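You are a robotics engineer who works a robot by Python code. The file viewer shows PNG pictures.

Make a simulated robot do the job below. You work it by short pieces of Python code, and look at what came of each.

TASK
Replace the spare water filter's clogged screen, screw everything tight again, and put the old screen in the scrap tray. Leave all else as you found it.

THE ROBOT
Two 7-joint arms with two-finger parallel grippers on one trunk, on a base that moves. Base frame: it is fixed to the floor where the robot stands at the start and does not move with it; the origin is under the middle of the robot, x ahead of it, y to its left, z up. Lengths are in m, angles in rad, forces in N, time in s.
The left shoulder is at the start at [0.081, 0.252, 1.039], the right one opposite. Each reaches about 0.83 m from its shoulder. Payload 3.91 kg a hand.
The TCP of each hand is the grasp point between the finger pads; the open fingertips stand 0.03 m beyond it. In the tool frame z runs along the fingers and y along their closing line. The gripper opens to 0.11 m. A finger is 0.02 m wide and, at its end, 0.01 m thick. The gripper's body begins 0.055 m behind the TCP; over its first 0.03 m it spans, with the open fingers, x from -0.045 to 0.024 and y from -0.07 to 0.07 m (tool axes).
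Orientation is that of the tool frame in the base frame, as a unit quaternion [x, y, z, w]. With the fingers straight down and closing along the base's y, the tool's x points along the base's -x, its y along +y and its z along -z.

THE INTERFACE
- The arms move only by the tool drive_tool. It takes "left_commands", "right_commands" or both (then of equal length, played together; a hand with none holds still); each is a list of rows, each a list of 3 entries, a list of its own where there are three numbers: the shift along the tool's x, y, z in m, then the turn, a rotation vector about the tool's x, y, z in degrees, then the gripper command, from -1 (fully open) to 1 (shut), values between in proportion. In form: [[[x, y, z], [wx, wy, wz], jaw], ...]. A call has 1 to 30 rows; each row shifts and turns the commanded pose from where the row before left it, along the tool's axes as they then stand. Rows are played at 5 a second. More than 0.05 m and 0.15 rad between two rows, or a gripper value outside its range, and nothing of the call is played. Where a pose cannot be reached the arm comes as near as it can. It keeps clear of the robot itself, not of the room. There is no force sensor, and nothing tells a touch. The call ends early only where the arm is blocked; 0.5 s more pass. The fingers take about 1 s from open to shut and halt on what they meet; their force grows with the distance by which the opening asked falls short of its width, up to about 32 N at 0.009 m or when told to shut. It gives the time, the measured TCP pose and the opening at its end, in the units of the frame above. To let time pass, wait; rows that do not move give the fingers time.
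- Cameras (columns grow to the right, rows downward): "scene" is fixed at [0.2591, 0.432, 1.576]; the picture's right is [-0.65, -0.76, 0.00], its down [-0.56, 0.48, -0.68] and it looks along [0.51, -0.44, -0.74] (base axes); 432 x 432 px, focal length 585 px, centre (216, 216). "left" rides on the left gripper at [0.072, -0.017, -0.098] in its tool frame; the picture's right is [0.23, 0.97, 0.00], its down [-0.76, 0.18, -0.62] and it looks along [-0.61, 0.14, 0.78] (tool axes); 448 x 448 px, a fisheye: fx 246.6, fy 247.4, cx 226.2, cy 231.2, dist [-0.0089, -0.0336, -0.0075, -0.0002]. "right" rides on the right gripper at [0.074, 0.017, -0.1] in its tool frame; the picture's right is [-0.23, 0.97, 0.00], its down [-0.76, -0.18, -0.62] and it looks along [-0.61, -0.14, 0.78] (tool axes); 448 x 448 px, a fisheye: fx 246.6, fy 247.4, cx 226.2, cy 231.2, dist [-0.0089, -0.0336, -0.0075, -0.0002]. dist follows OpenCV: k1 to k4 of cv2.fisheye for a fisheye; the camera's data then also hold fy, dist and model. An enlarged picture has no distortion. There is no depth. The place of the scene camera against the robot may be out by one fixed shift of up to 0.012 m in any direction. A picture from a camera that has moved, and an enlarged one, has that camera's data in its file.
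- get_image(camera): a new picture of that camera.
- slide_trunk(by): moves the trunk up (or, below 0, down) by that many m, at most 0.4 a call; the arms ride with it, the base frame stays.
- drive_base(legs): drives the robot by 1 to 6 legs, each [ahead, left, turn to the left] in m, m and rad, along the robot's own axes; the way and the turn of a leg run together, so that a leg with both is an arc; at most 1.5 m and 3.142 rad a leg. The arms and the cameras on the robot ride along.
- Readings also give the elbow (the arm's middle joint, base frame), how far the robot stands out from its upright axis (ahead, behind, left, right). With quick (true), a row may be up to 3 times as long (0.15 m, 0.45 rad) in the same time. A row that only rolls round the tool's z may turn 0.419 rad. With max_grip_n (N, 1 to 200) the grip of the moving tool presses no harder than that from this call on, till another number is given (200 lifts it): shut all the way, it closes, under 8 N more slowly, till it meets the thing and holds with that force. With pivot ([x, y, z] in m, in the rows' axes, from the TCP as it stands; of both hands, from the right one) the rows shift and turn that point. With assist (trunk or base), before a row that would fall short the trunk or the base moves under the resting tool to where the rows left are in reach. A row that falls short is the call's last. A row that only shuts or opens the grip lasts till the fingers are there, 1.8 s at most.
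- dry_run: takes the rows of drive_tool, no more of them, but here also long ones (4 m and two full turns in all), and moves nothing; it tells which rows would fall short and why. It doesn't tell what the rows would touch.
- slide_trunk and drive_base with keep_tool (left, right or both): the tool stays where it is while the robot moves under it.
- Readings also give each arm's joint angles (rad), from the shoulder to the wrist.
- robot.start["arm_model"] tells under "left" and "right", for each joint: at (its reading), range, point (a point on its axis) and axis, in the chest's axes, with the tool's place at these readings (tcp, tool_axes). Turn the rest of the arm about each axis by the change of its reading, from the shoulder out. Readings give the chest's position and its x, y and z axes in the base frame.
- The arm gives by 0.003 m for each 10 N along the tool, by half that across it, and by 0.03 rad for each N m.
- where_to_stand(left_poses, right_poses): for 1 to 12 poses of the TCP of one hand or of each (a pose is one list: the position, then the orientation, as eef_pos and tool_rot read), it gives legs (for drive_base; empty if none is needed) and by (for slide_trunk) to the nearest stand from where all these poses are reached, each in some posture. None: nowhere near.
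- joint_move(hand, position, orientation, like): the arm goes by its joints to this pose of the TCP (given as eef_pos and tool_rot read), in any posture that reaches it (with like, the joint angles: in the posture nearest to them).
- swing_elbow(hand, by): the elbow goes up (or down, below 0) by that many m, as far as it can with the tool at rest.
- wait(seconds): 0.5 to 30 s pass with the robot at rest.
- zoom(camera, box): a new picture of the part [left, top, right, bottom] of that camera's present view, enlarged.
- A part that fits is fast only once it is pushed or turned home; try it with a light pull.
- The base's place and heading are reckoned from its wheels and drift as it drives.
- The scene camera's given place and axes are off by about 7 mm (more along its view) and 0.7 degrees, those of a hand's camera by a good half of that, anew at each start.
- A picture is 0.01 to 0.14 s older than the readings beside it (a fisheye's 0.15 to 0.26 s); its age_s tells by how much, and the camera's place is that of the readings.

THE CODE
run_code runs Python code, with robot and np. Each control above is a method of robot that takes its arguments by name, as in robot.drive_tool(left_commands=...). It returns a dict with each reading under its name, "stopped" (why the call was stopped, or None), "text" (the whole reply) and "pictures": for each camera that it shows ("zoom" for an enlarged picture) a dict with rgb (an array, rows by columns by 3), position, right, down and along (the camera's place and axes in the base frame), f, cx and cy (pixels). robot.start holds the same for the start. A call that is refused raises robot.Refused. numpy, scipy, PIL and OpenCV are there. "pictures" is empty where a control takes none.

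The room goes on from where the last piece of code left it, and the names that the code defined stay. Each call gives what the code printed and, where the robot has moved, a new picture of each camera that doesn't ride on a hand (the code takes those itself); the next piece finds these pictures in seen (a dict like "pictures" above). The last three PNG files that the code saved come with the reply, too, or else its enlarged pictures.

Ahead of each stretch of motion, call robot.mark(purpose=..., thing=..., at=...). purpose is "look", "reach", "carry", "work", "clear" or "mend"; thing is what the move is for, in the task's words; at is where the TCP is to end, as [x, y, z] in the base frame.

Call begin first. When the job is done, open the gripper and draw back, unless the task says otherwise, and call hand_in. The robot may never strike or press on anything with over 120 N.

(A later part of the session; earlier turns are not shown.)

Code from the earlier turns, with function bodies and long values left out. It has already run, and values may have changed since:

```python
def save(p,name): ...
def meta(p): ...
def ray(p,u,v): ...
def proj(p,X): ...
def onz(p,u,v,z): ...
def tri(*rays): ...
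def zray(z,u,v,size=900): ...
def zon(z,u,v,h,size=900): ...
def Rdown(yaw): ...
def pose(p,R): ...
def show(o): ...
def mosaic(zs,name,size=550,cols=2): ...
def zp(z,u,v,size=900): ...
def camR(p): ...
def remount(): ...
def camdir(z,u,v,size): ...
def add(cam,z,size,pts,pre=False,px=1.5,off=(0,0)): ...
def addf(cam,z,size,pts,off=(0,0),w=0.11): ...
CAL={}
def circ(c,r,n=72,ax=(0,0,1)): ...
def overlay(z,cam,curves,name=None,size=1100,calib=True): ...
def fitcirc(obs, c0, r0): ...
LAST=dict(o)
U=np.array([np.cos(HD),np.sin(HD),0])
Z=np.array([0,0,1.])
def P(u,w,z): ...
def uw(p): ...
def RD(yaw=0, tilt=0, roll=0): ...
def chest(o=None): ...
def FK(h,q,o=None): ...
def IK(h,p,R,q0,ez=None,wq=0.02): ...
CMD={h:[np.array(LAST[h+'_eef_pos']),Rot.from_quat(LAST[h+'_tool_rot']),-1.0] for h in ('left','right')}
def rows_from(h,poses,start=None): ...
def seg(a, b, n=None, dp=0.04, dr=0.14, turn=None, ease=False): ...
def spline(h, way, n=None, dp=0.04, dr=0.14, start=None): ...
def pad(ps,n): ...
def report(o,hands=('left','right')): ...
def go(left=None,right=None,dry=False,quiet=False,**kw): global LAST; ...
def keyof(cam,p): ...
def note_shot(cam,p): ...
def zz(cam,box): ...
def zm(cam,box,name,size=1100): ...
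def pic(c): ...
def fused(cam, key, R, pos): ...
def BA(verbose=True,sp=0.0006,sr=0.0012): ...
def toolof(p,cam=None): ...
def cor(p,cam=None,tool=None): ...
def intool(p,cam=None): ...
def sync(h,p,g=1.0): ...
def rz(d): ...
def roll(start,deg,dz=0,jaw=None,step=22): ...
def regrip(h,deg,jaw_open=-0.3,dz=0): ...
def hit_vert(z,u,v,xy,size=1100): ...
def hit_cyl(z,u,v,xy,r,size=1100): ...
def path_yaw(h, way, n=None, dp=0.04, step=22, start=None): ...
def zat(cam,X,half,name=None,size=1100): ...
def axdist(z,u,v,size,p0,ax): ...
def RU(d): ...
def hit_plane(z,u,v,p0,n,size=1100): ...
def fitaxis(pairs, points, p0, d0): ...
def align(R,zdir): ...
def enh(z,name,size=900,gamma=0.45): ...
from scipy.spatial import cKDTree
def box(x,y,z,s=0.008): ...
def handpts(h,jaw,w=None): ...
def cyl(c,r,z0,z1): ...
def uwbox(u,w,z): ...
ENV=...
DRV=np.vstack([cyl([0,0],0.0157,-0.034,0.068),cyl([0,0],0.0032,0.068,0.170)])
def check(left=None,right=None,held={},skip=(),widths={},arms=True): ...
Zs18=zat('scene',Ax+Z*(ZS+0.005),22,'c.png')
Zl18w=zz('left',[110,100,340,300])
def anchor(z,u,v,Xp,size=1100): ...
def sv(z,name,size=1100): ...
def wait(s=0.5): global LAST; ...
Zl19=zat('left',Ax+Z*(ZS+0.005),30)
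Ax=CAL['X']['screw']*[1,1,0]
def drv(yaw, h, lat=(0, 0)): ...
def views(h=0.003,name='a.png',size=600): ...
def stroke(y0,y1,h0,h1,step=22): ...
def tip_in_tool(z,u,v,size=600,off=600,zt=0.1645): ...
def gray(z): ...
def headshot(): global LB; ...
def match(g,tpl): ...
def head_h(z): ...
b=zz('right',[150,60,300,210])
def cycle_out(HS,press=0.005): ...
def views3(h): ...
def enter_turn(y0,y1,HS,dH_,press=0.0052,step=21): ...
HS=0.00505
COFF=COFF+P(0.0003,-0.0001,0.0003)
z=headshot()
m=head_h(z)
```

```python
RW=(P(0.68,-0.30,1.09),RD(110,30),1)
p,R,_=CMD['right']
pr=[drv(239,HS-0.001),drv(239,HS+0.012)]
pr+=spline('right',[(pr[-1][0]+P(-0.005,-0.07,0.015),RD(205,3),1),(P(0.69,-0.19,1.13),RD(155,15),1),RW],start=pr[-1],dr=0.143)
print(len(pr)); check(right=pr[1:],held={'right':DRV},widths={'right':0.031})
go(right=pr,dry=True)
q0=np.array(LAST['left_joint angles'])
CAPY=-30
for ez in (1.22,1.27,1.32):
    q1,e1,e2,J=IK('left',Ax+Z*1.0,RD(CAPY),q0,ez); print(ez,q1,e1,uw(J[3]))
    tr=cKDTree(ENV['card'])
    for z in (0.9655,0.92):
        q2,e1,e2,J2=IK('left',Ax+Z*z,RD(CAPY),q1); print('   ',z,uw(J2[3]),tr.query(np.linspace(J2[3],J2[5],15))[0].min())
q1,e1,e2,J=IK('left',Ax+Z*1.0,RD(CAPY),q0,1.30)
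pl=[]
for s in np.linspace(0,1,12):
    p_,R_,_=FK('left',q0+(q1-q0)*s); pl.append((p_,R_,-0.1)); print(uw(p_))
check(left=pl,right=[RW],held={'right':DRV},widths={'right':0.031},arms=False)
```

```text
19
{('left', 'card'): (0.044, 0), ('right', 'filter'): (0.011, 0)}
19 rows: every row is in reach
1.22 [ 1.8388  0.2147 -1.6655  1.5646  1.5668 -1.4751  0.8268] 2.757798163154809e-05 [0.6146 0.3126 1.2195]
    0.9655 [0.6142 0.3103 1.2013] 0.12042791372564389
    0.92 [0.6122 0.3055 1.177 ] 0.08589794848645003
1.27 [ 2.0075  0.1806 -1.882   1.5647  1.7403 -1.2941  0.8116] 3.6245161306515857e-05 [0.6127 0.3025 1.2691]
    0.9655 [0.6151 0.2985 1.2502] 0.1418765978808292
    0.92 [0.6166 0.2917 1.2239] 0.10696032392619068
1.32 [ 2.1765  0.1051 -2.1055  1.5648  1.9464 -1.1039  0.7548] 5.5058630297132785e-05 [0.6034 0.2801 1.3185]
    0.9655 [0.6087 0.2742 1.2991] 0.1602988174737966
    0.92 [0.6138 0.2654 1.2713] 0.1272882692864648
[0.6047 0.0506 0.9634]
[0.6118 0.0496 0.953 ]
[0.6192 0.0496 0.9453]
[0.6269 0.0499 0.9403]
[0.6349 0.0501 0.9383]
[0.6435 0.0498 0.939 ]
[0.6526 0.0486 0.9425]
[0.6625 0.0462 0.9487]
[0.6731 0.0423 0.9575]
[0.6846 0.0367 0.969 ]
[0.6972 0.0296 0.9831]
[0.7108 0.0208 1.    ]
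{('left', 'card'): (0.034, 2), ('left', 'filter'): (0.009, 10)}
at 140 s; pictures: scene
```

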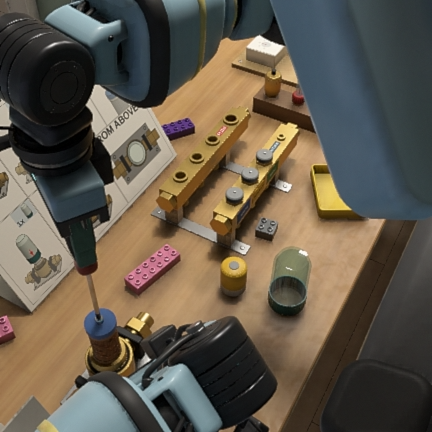

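```python
robot.mark(purpose='reach',thing='blue cap',at=list(Ax+Z*0.9655))
o=robot.swing_elbow(hand='left',by=0.13); LAST=dict(o); report(o,('left',))
pl=[tuple(CMD['left'])]*9+spline('left',[(P(0.645,0.04,1.0),RD(-25,20),-0.1),(Ax+Z*0.998,RD(CAPY),-0.1)],n=9)
check(left=pl,right=pr,held={'right':DRV},widths={'right':0.031})
```

```text
t 141.7 stopped None trunk [-0.478, 0.036]
left uwz [0.6047 0.0505 0.9637] err mm [-0.3  0.5 -1.3] rot err mrad [-1.9  0.3 -7.6] width 0.0604 q [1.997, 0.297, -2.1, 2.349, 0.691, -1.288, 1.948] elbow [0.6077 0.344  1.259 ]
{('left', 'card'): (0.044, 0), ('left', 'filter'): (0.022, 17), ('right', 'filter'): (0.002, 0)}
at 142 s; pictures: scene
```

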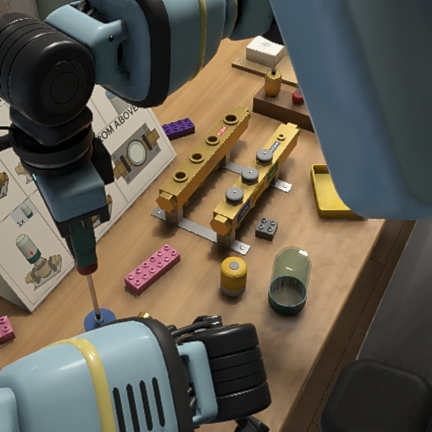

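```python
o=go(left=pl,right=pr); wait()
Zl31=zm('left',[150,70,310,250],'a.png'); R31=pic('right'); save(R31,'r.png'); Zr31=zat('right',Ax+Z*0.92,40,'b.png')
```

```text
t 146.0 stopped None trunk [-0.478, 0.036]
left uwz [0.7101 0.0203 0.9984] err mm [-0.7 -0.5  0.4] rot err mrad [ 1.7  3.6 -6.7] width 0.0604 q [2.051, 0.164, -1.936, 1.567, 1.785, -1.248, 0.799] elbow [0.6124 0.2996 1.2821]
right uwz [ 0.6781 -0.2992  1.0923] err mm [-1.9  0.8  2.3] rot err mrad [-1.1 -3.6 -5. ] width 0.0315 q [1.916, 1.183, -1.557, 1.752, 2.121, -1.52, -1.339] elbow [ 0.4371 -0.5307  1.2335]
at 146 s; pictures: scene, a.png, r.png, b.png
```

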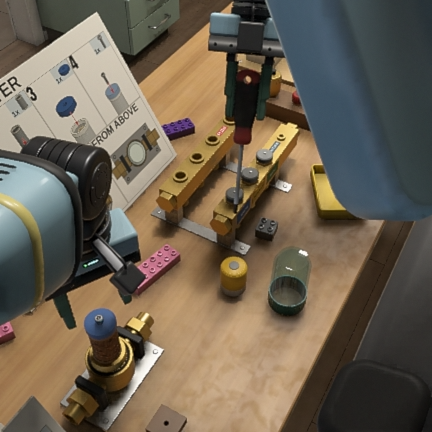

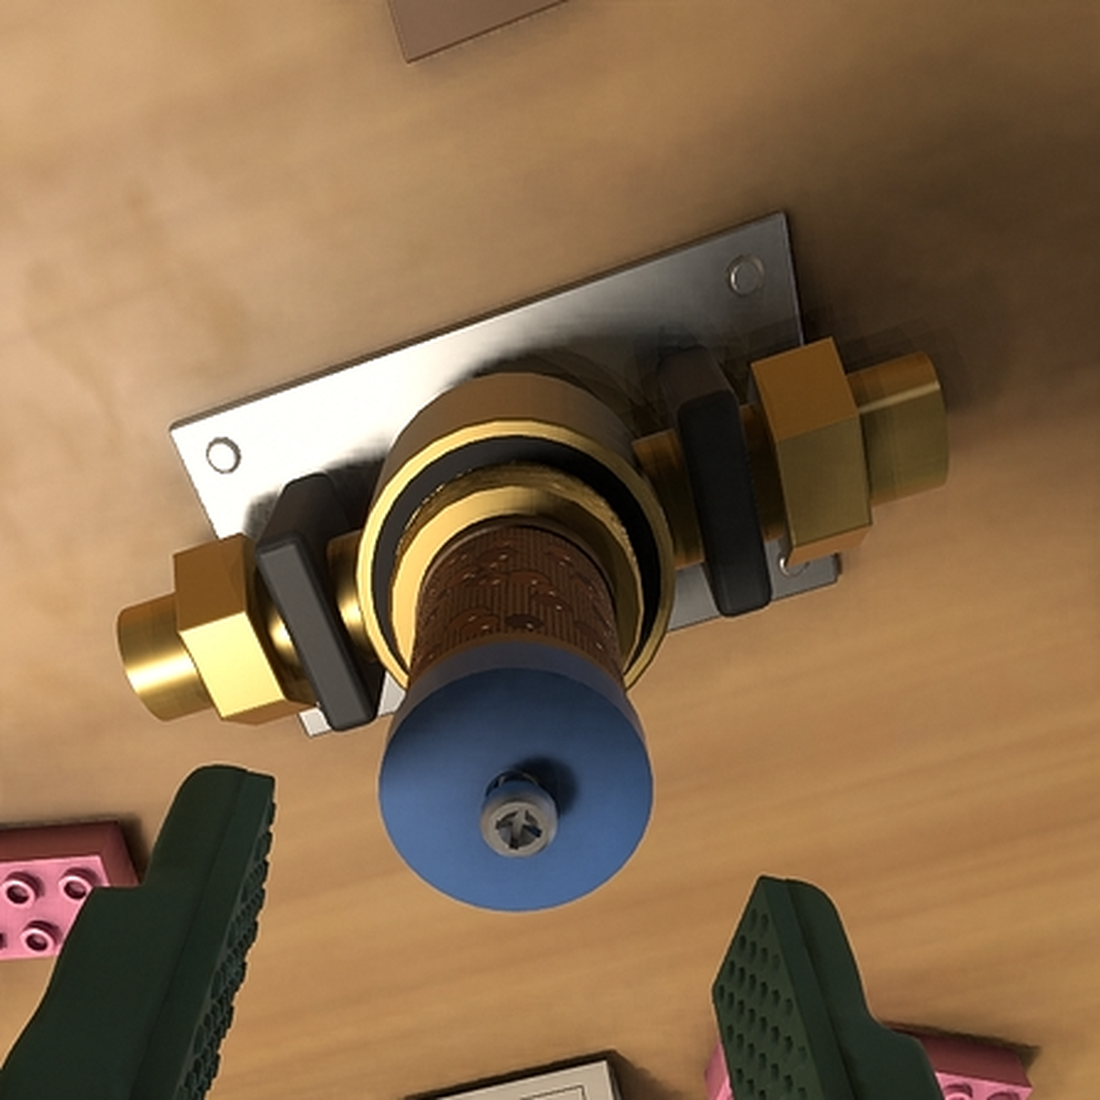

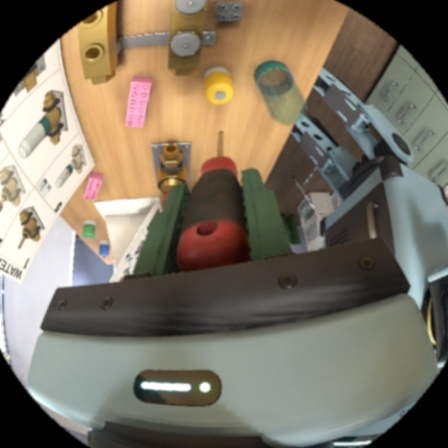

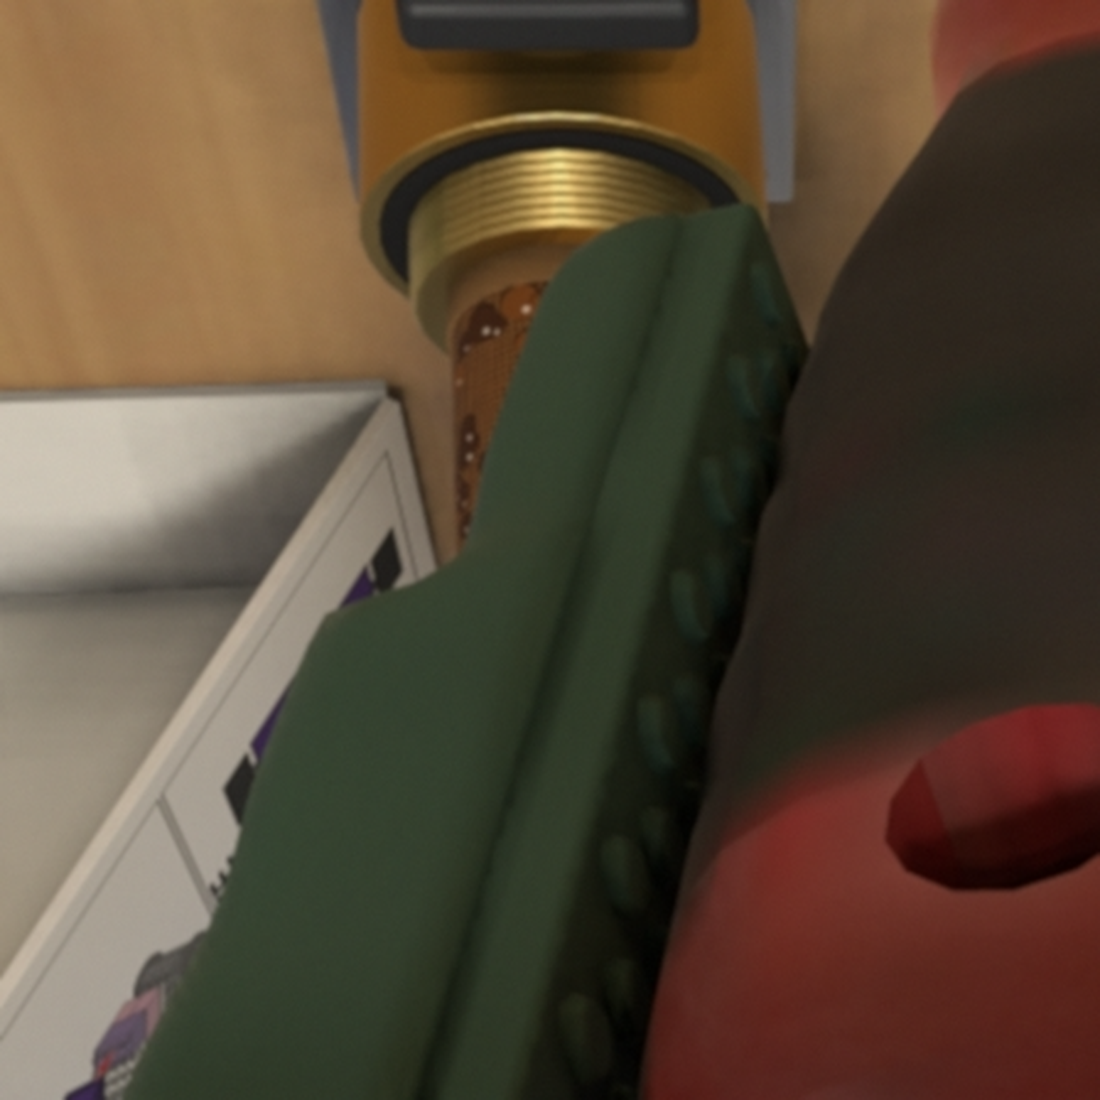

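```python
add('left',Zl31,1100,dict(boltR=(222,455),boltL=(745,275),pNR=(170,430),pNL=(783,213),bFR=(409,63),pk6=(76,885)))
addf('left',Zl31,1100,{(1,-1):(275,777),(1,1):(760,874),(-1,1):(711,993)},w=0.0604)
BA(); Ax=CAL['X']['screw']*[1,1,0]; ZS=CAL['X']['screw'][2]
c19=cor(Zl19)
for n,uv,r in (('cap top',(330,179),.02),('cap bottom',(345,84),.02),('ring bottom',(350,29),.0195)): print(n,uw(hit_cyl(c19,*uv,Ax,r,700)))
for n,a,b_ in (('cap',(160,150),(577,215)),('ring',(185,80),(578,125)),('mesh',(205,20),(582,60)),('head',(302,245),(417,255))): print(n,axdist(c19,*a,700,Ax,Z),axdist(c19,*b_,700,Ax,Z))
c31=cor(Zl31); Zs31=zat('scene',Ax+Z*0.92,45,'a.png'); cs31=cor(Zs31)
cc,e=fitcirc([(c31,1100,[(379,795),(652,790),(515,668),(515,911),(420,703),(612,877)]),(cor(Zs18),1100,[(168,690),(620,307),(983,590),(530,996)])],[*Ax[:2],0.943],0.02); print(uw(cc[:3]),cc[3],e)
pt,Rt=toolof(Zl31); print('tool-cmd',uw(pt-CMD['left'][0])*1000,uw((Rt*CMD['left'][1].inv()).as_rotvec())*1000)
cb=cor(Zl18w if False else b) if False else None
```

```text
rms 0.8870015205469891 fing [0.3 1.4 1.3 0.8 0.5 0.7 0.8 3.9 1.1 0.9 0.8 0.5 1.4 0.5 0.3 0.6 0.7 0.5
 0.8 1.1]
[('scene', 'pNL', 3.4), ('right', 'bFL', 3.0)]
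left [ 0.0004 -0.0058 -0.013   0.0021  0.0055 -0.0013] [0.0003 0.0006 0.0007 0.0015 0.0014 0.0012]
right [ 0.0048  0.0039  0.0006  0.0012  0.0041 -0.0004] [0.0002 0.0006 0.0007 0.0014 0.0011 0.0011]
scene [ 0.0074 -0.0042  0.0147  0.0072  0.0017 -0.0096] [0.0015 0.0016 0.0013 0.0018 0.0018 0.0015]
base [ 0.0029  0.0025 -0.002 ] finger [0.0096 0.0009 0.0282]
screw [0.7108 0.0208 0.9479] [0.0003 0.0003 0.0008]
hole [0.6053 0.0455 0.8148] [0.0003 0.0003 0.0008]
boltL [0.6795 0.0807 0.8068] [0.0003 0.0003 0.0009]
cap top [0.6908 0.022  0.9437]
cap bottom [0.6908 0.022  0.935 ]
ring bottom [0.6913 0.0216 0.9297]
cap (np.float64(0.9387), np.float64(-0.0201)) (np.float64(0.939), np.float64(0.0199))
ring (np.float64(0.9315), np.float64(-0.0189)) (np.float64(0.9301), np.float64(0.0189))
mesh (np.float64(0.9252), np.float64(-0.018)) (np.float64(0.9236), np.float64(0.0185))
head (np.float64(0.9454), np.float64(-0.0055)) (np.float64(0.9447), np.float64(0.0054))
[0.7117 0.0205 0.943 ] 0.020118290397005984 0.00030295963869282627
tool-cmd [-0.5958 -0.9768  0.2638] [-0.2199  0.6019 -6.4917]
at 146 s; pictures: a.png
```

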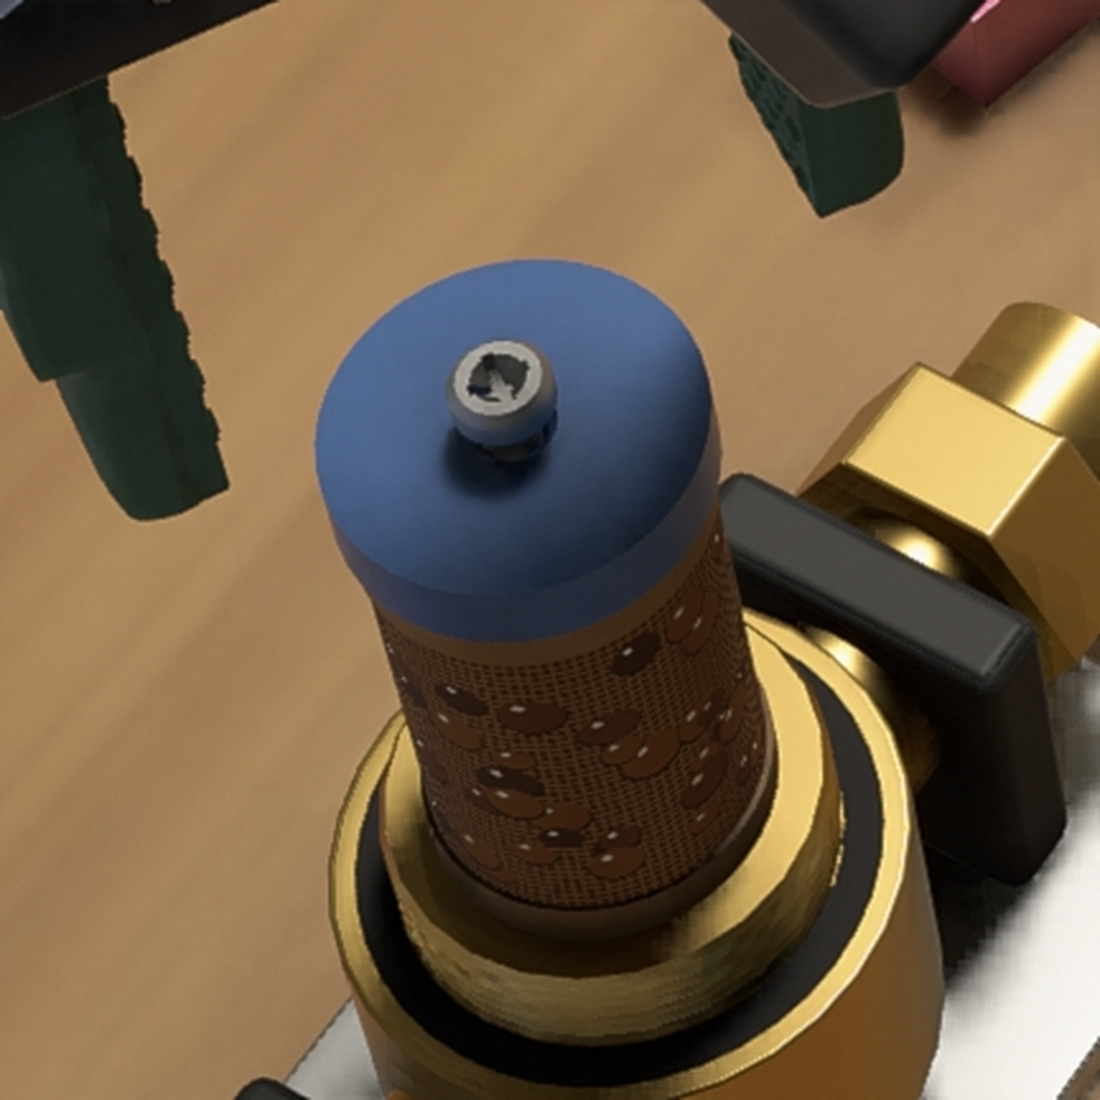

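```python
sync('left',Zl31,0.8)
AX=P(0.7111,0.0207,0); ZC=0.9645; RC=RD(CAPY)
pl=[(AX+Z*z,RC,-0.1) for z in (0.982,0.97,ZC)]+[(AX+Z*ZC,RC,1)]
o=go(left=pl,max_grip_n=16); wait()
Zl32=zm('left',[160,110,300,270],'a.png'); Zs32=zat('scene',Ax+Z*0.93,35,'b.png')
```

```text
t 148.8 stopped None trunk [-0.478, 0.036]
left uwz [0.7119 0.0208 0.9631] err mm [ 0.8  0.1 -1.4] rot err mrad [0.9 1.8 1.4] width 0.0392 q [1.99, 0.148, -1.981, 1.539, 1.742, -1.194, 0.806] elbow [0.6131 0.291  1.2635]
at 149 s; pictures: scene, a.png, b.png
```

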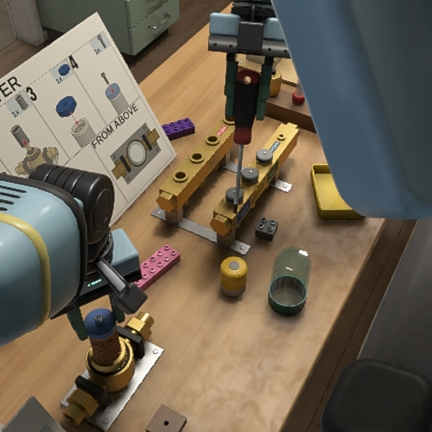

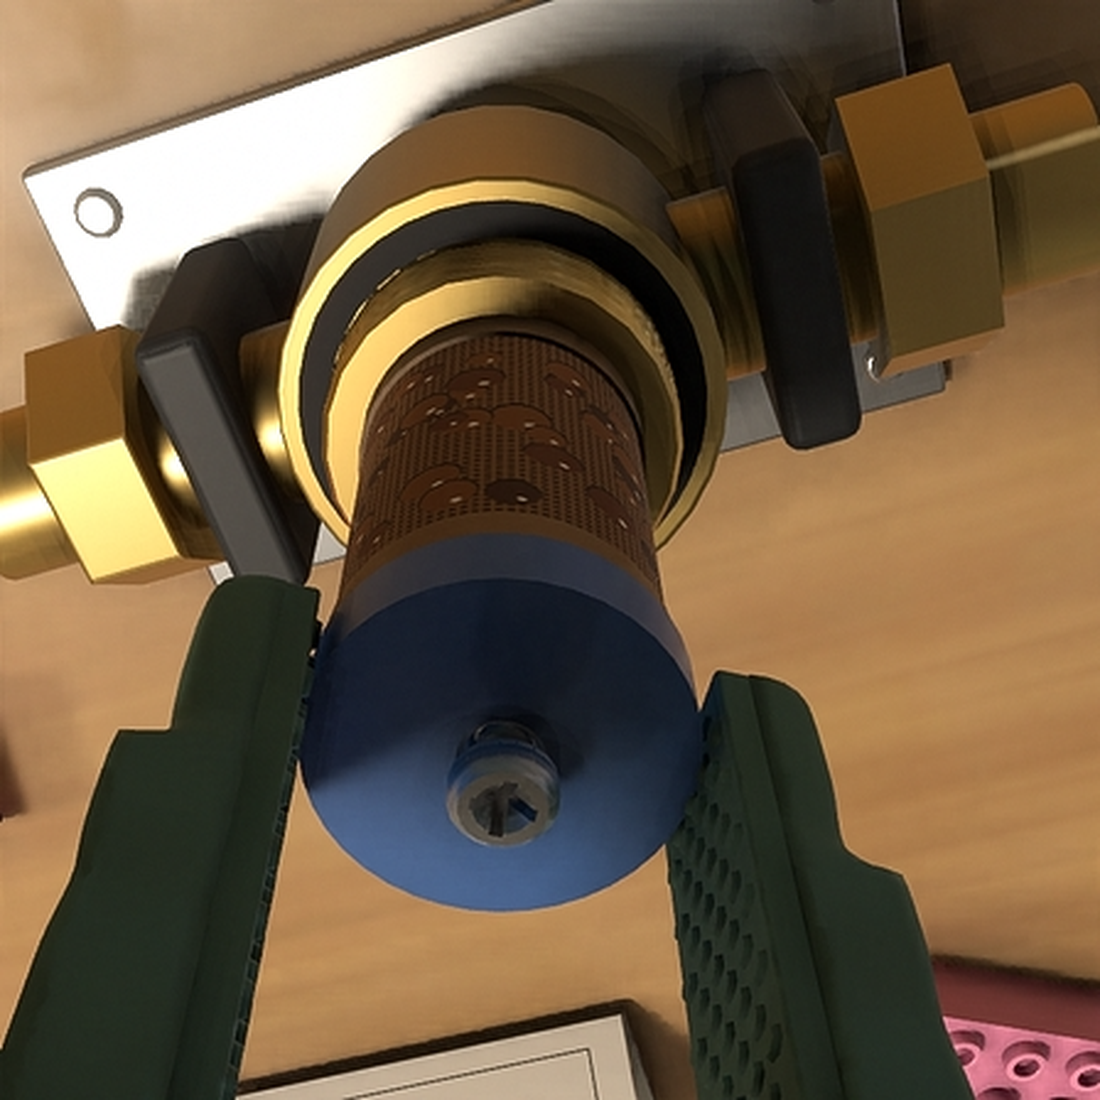

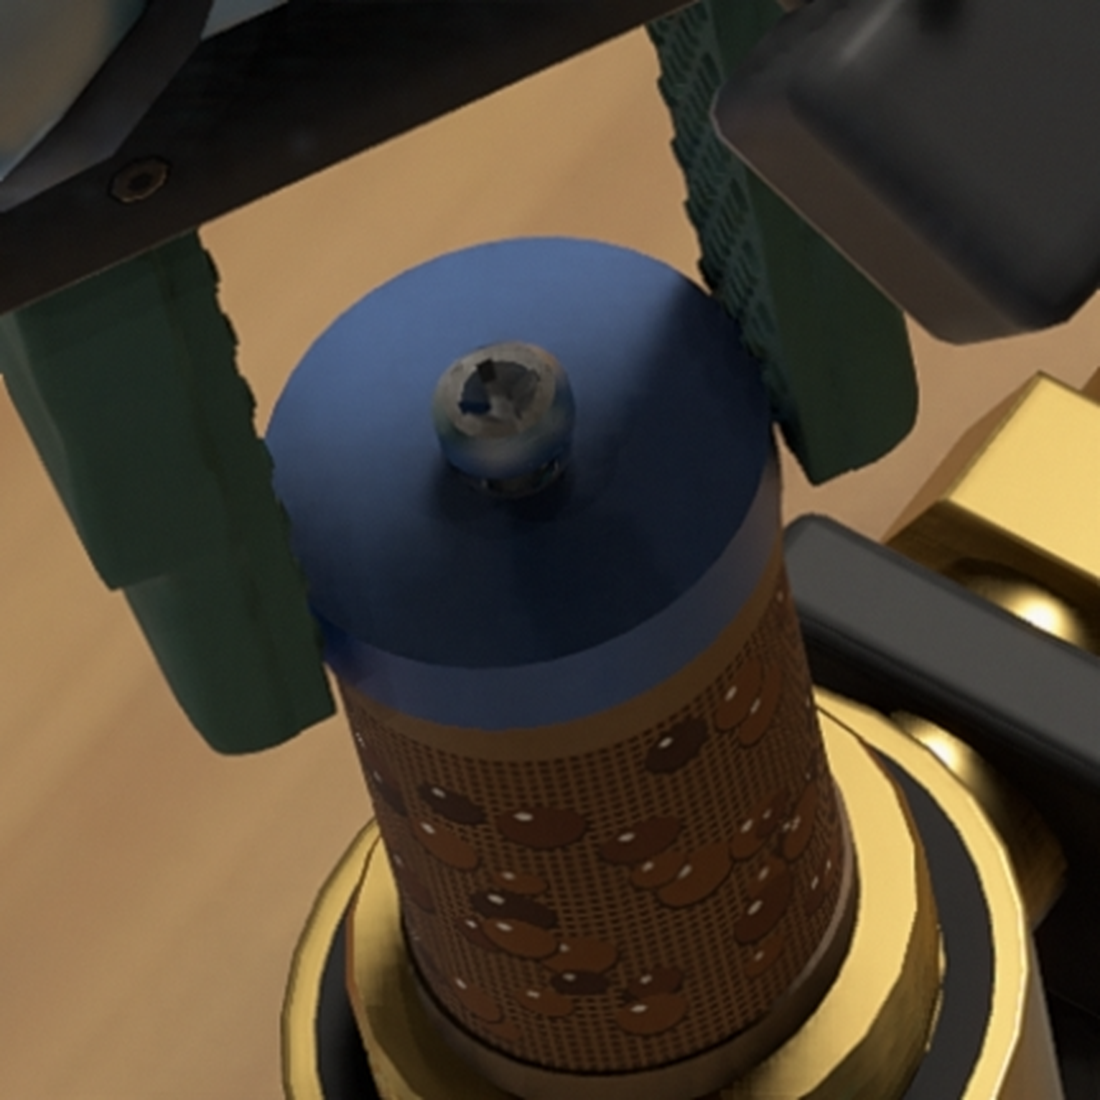

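```python
robot.mark(purpose='carry',thing='blue cap and screw',at=list(P(0.6053,0.0455,0.85)))
o=go(left=[(AX+Z*(ZC+d),RC,1) for d in (0.002,0.005,0.009,0.014,0.022,0.032,0.042)]); wait()
Zl33=zm('left',[160,110,300,270],'a.png'); Zs33=zat('scene',Ax+Z*0.955,40,'b.png')
```

```text
t 151.1 stopped None trunk [-0.478, 0.036]
left uwz [0.7115 0.0209 1.006 ] err mm [ 0.4  0.2 -0.5] rot err mrad [0.9 1.8 1.4] width 0.0387 q [2.049, 0.169, -1.923, 1.56, 1.789, -1.264, 0.799] elbow [0.6125 0.2971 1.2808]
at 152 s; pictures: scene, a.png, b.png
```

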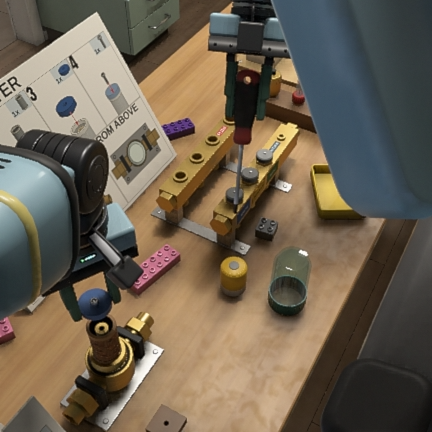

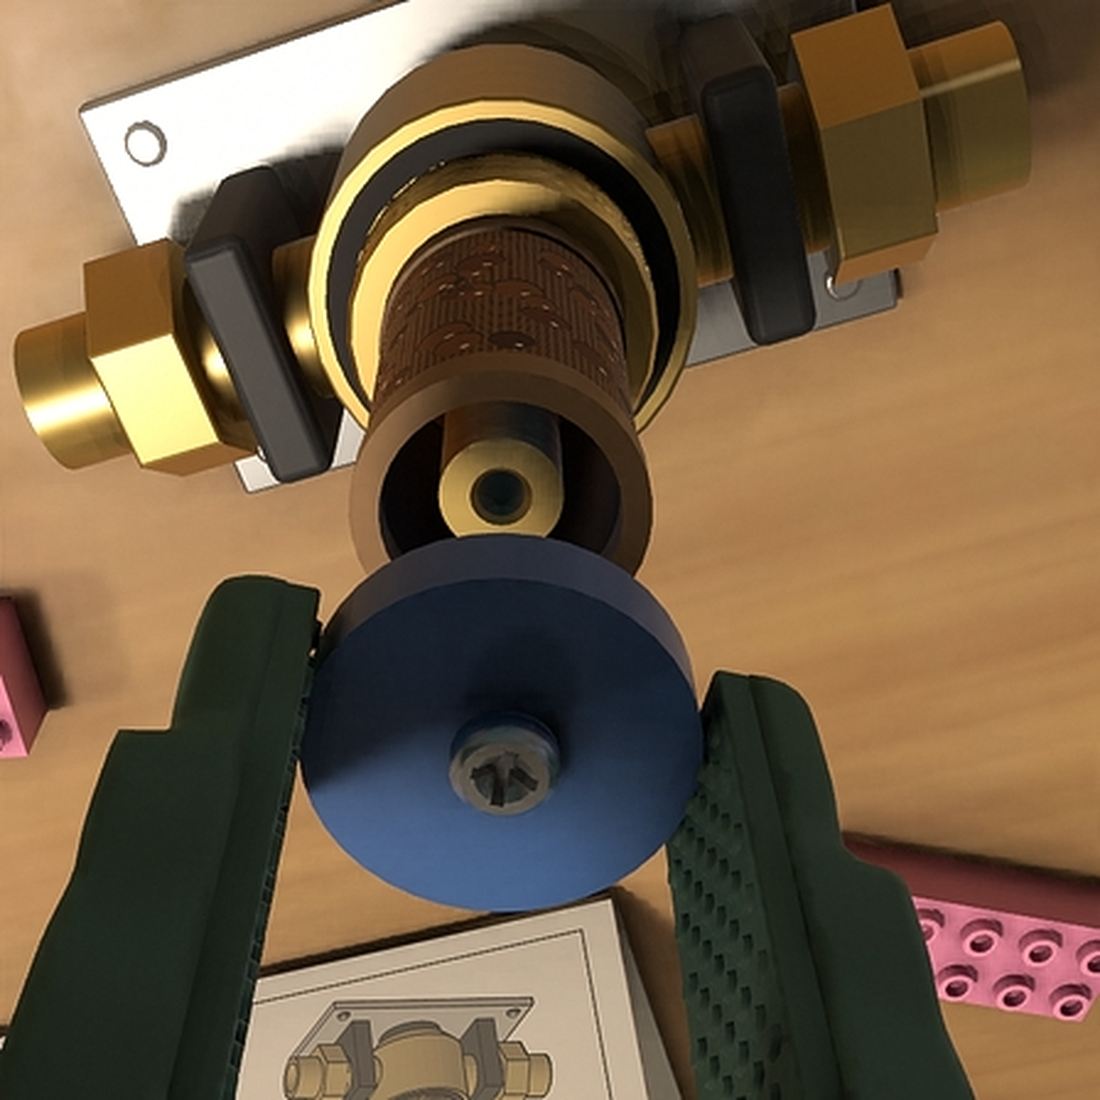

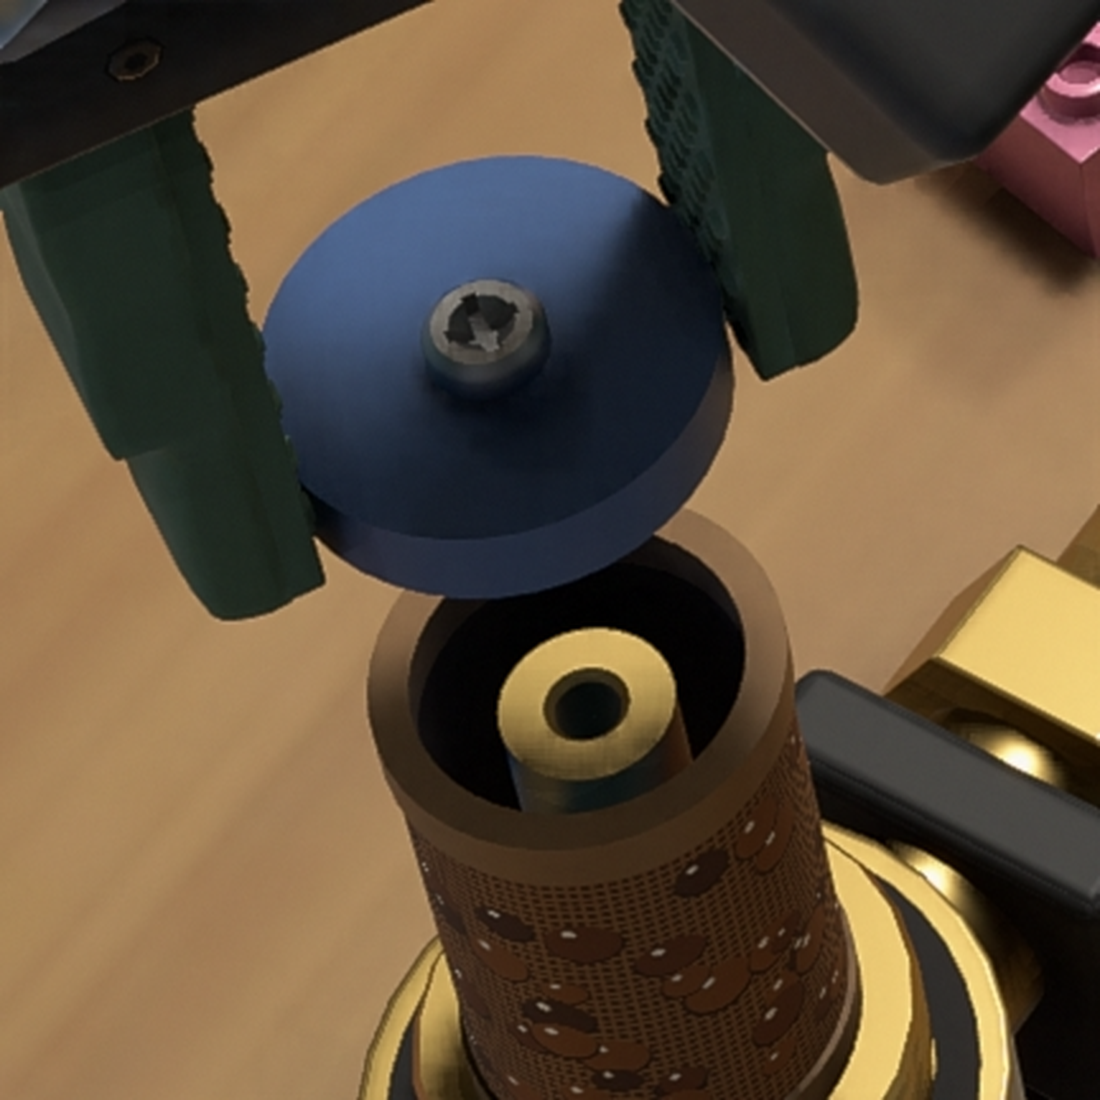

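```python
c33=cor(Zl33); cs33=cor(Zs33)
Xp,e=tri(zray(c33,501,496,1100),zray(cs33,587,704,1100)); print('post top',uw(Xp),e)
print('ring',fitcirc([(c33,1100,[(349,510),(653,505),(505,371),(400,412)]),(cs33,1100,[(368,690),(540,850),(792,660),(690,510)])],[*Ax[:2],0.935],0.019)[0], 'inner',fitcirc([(c33,1100,[(380,510),(622,505),(503,401)]),(cs33,1100,[(409,690),(550,813),(745,650)])],[*Ax[:2],0.935],0.015)[0])
t=intool(Zl33); print('screw in tool',hit_plane(t,503,777,[0,0,0.0166],[0,0,1]))
BLK=CAL['X']['hole']*[1,1,0]
pl=spline('left',[(P(0.67,0.03,1.01),RC,1),(BLK+Z*0.965+U*0.008,RC,1),(BLK+Z*0.91,RC,1),(BLK+Z*0.88,RC,1)],dp=0.03)
CAPPTS=np.vstack([cyl([0,0],0.02,0.0208,0.0345),cyl([0,0],0.003,0.03,0.052)])
check(left=pl,held={'left':CAPPTS,'right':DRV},widths={'left':0.039,'right':0.031})
```

```text
post top [0.7123 0.0196 0.9261] [9.127341895938553e-06, 9.127341895868448e-06]
ring [0.6606 0.2667 0.9326 0.0191] inner [0.6607 0.2667 0.9326 0.0153]
screw in tool [-0.0002  0.0003  0.0166]
{('left', 'card'): (0.042, 5), ('left', 'filter'): (0.011, 0), ('left', 'block'): (0.013, 6), ('left', 'table'): (0.028, 6), ('forearm', 'card'): (0.029, 6)}
at 152 s; pictures: none, as the robot has not moved
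```

```python
o=robot.swing_elbow(hand='left',by=0.05); LAST=dict(o); report(o,('left',))
check(left=pl+[(BLK+Z*0.848,RC,1)],held={'left':CAPPTS,'right':DRV},widths={'left':0.039,'right':0.031},skip=('block',))
o=go(left=pl); wait()
Zl34=zm('left',[150,110,310,290],'a.png'); Zs34=zat('scene',BLK+Z*0.83,25,'b.png'); R34=pic('right'); save(R34,'r.png')
```

```text
t 152.7 stopped None trunk [-0.478, 0.036]
left uwz [0.7118 0.0207 1.0063] err mm [ 0.7 -0.  -0.2] rot err mrad [0.9 1.8 1.4] width 0.0387 q [2.25, 0.073, -2.175, 1.566, 2.04, -1.051, 0.719] elbow [0.5977 0.2695 1.3354]
{('left', 'card'): (0.042, 5), ('left', 'filter'): (0.011, 0), ('left', 'table'): (-0.004, 7), ('forearm', 'card'): (0.039, 7)}
t 154.7 stopped None trunk [-0.478, 0.036]
left uwz [0.6063 0.0454 0.8804] err mm [ 0.9 -0.1  0.4] rot err mrad [0.  0.  3.4] width 0.0387 q [2.016, 0.117, -2.25, 1.895, 1.532, -0.895, 1.21] elbow [0.6173 0.2871 1.2633]
at 155 s; pictures: scene, a.png, b.png, r.png
```

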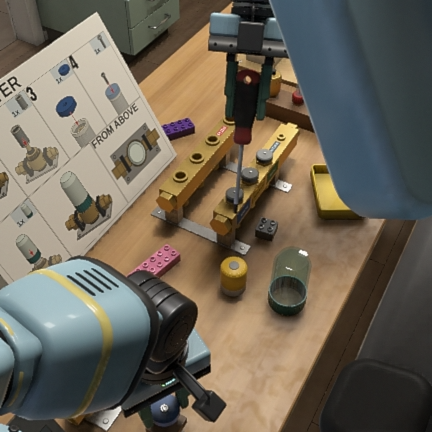

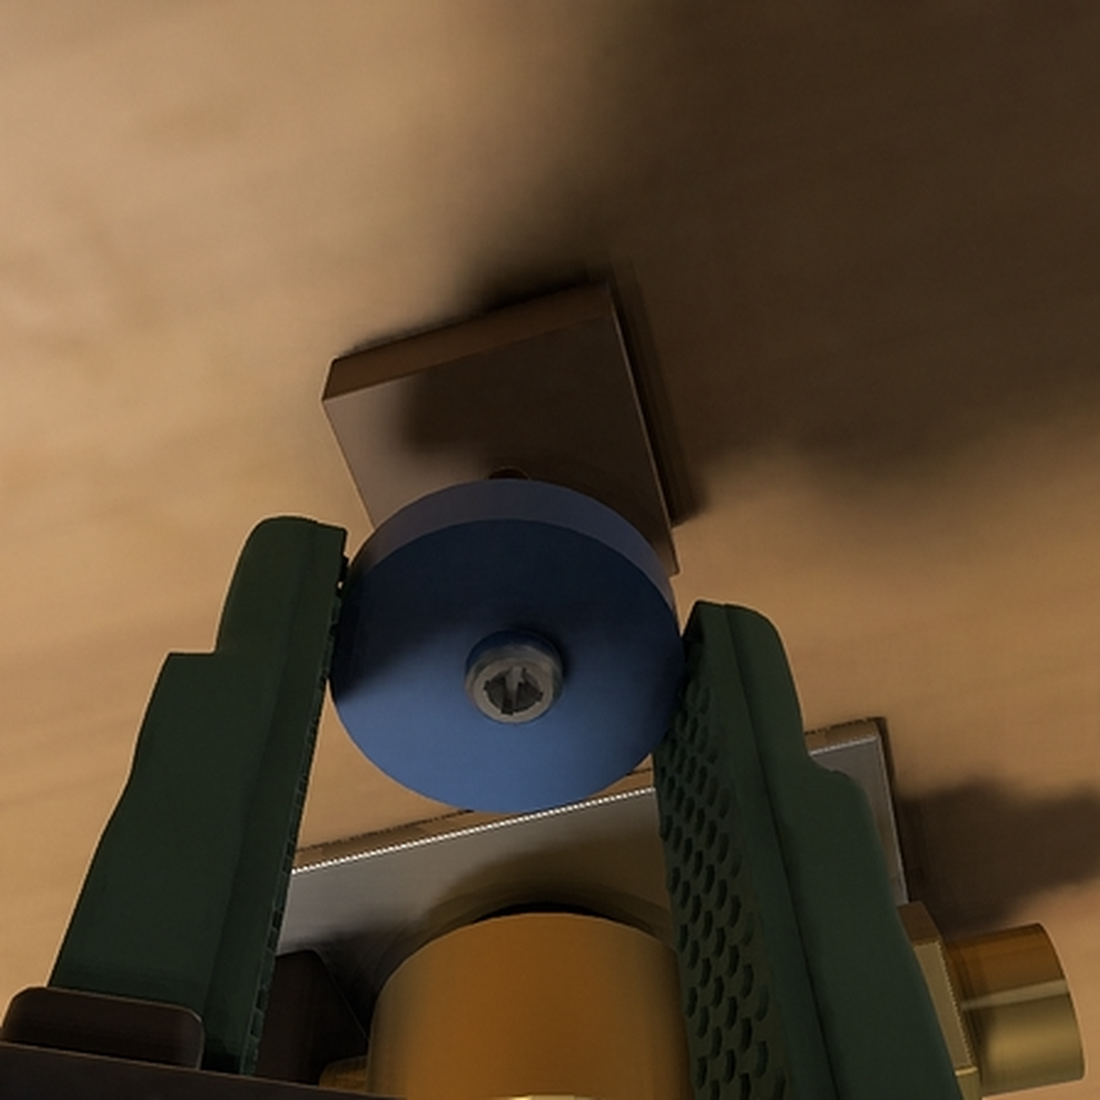

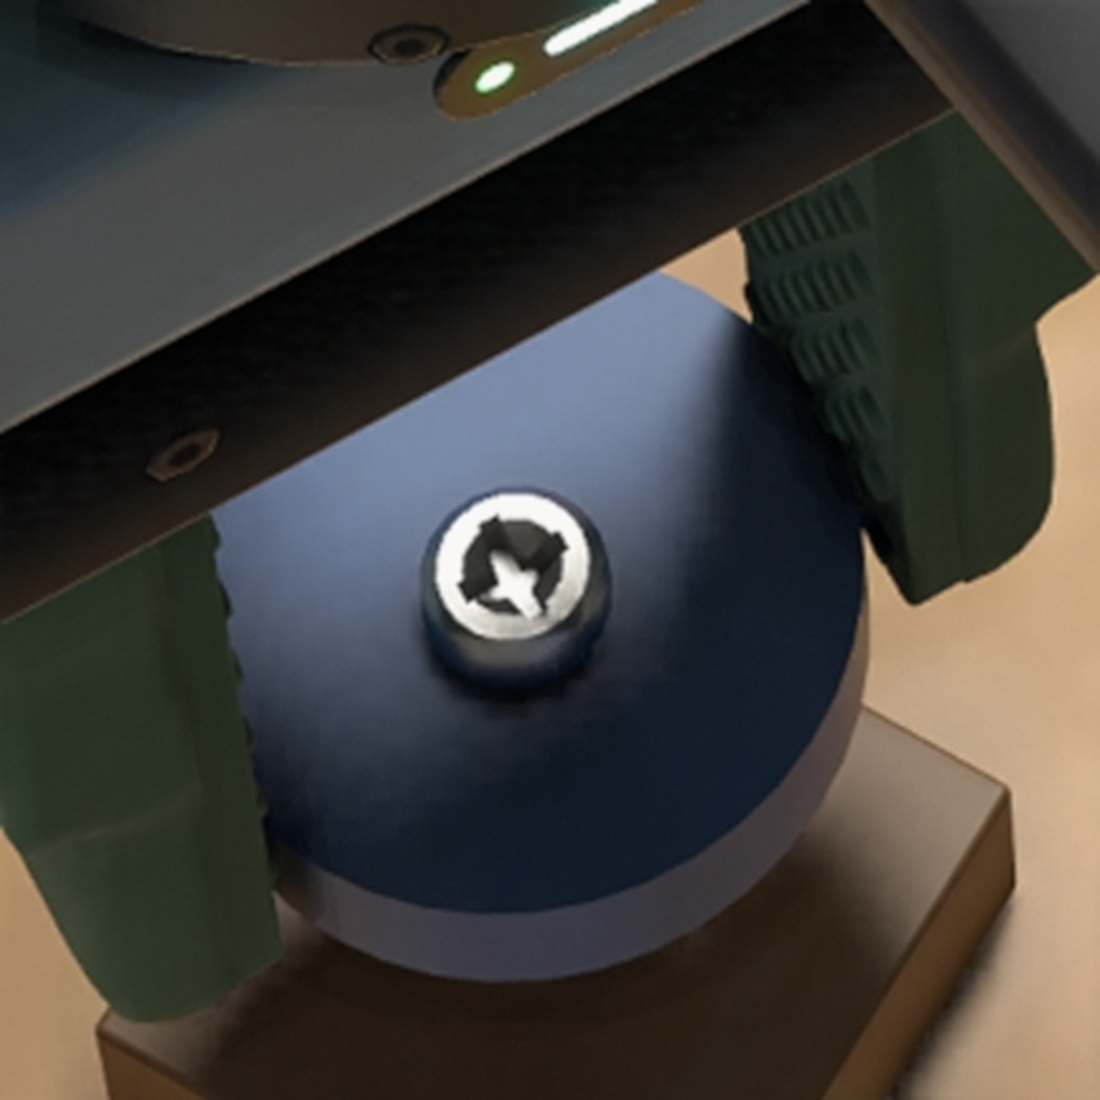

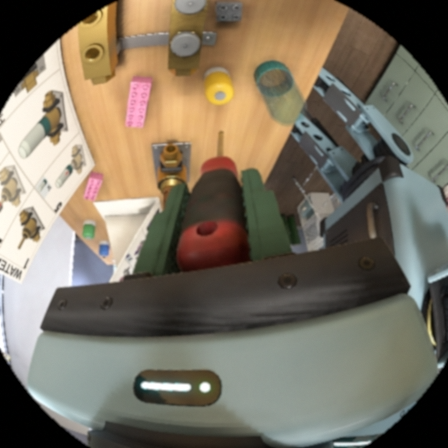

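```python
t=intool(Zl34); pt,Rt=toolof(Zl34); zt=pt[2]-CAL['X']['hole'][2]
a=hit_plane(t,323,401,[0,0,zt],[0,0,1]); b_=hit_plane(t,679,571,[0,0,zt],[0,0,1]); c_=hit_plane(t,614,314,[0,0,zt],[0,0,1])
print(zt,(a+b_)/2,np.linalg.norm(a-b_),np.linalg.norm(a-c_),np.linalg.norm(CAL['X']['bNR']-CAL['X']['bFL']),'hole edge',hit_plane(t,510,468,[0,0,zt],[0,0,1]))
s_=hit_plane(t,513,691,[0,0,0.0166],[0,0,1]); print('screw',s_)
print('by world',Rt.inv().apply(CAL['X']['hole']-pt))
cs=cor(Zs34); print('scene: screw - hole',uw(zon(cs,512,566,pt[2]-0.0166,1100)-CAL['X']['hole'])*1000, 'corner check',uw(zon(cs,1008,787,0.8145,1100)-CAL['X']['bNR'])*1000)
```

```text
0.06534345763280147 [-0.0003  0.0002  0.0653] 0.05581262788674647 0.040008840868468426 0.05593628301690383 hole edge [ 0.003  -0.0004  0.0653]
screw [0.0003 0.0007 0.0166]
by world [ 0.0004 -0.0002  0.0653]
scene: screw - hole [-0.6287  1.1242 48.7435] corner check [-0.3138  0.3396  0.7215]
at 155 s; pictures: none, as the robot has not moved
```

```python
BP=BLK+RC.apply([-0.0005,-0.0006,0])
o=go(left=[(BP+Z*z,RC,1) for z in (0.872,0.865,0.859,0.854,0.851,0.849)]); wait()
Zl35=zm('left',[150,110,310,290],'a.png'); Zs35=zat('scene',BLK+Z*0.83,25,'b.png')
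```

```text
t 156.7 stopped None trunk [-0.478, 0.036]
left uwz [0.6057 0.0445 0.8481] err mm [ 0.2 -0.3 -0.9] rot err mrad [0.9 1.8 1.4] width 0.0387 q [1.902, 0.124, -2.239, 1.836, 1.447, -0.92, 1.21] elbow [0.6136 0.2876 1.2269]
at 157 s; pictures: scene, a.png, b.png
```

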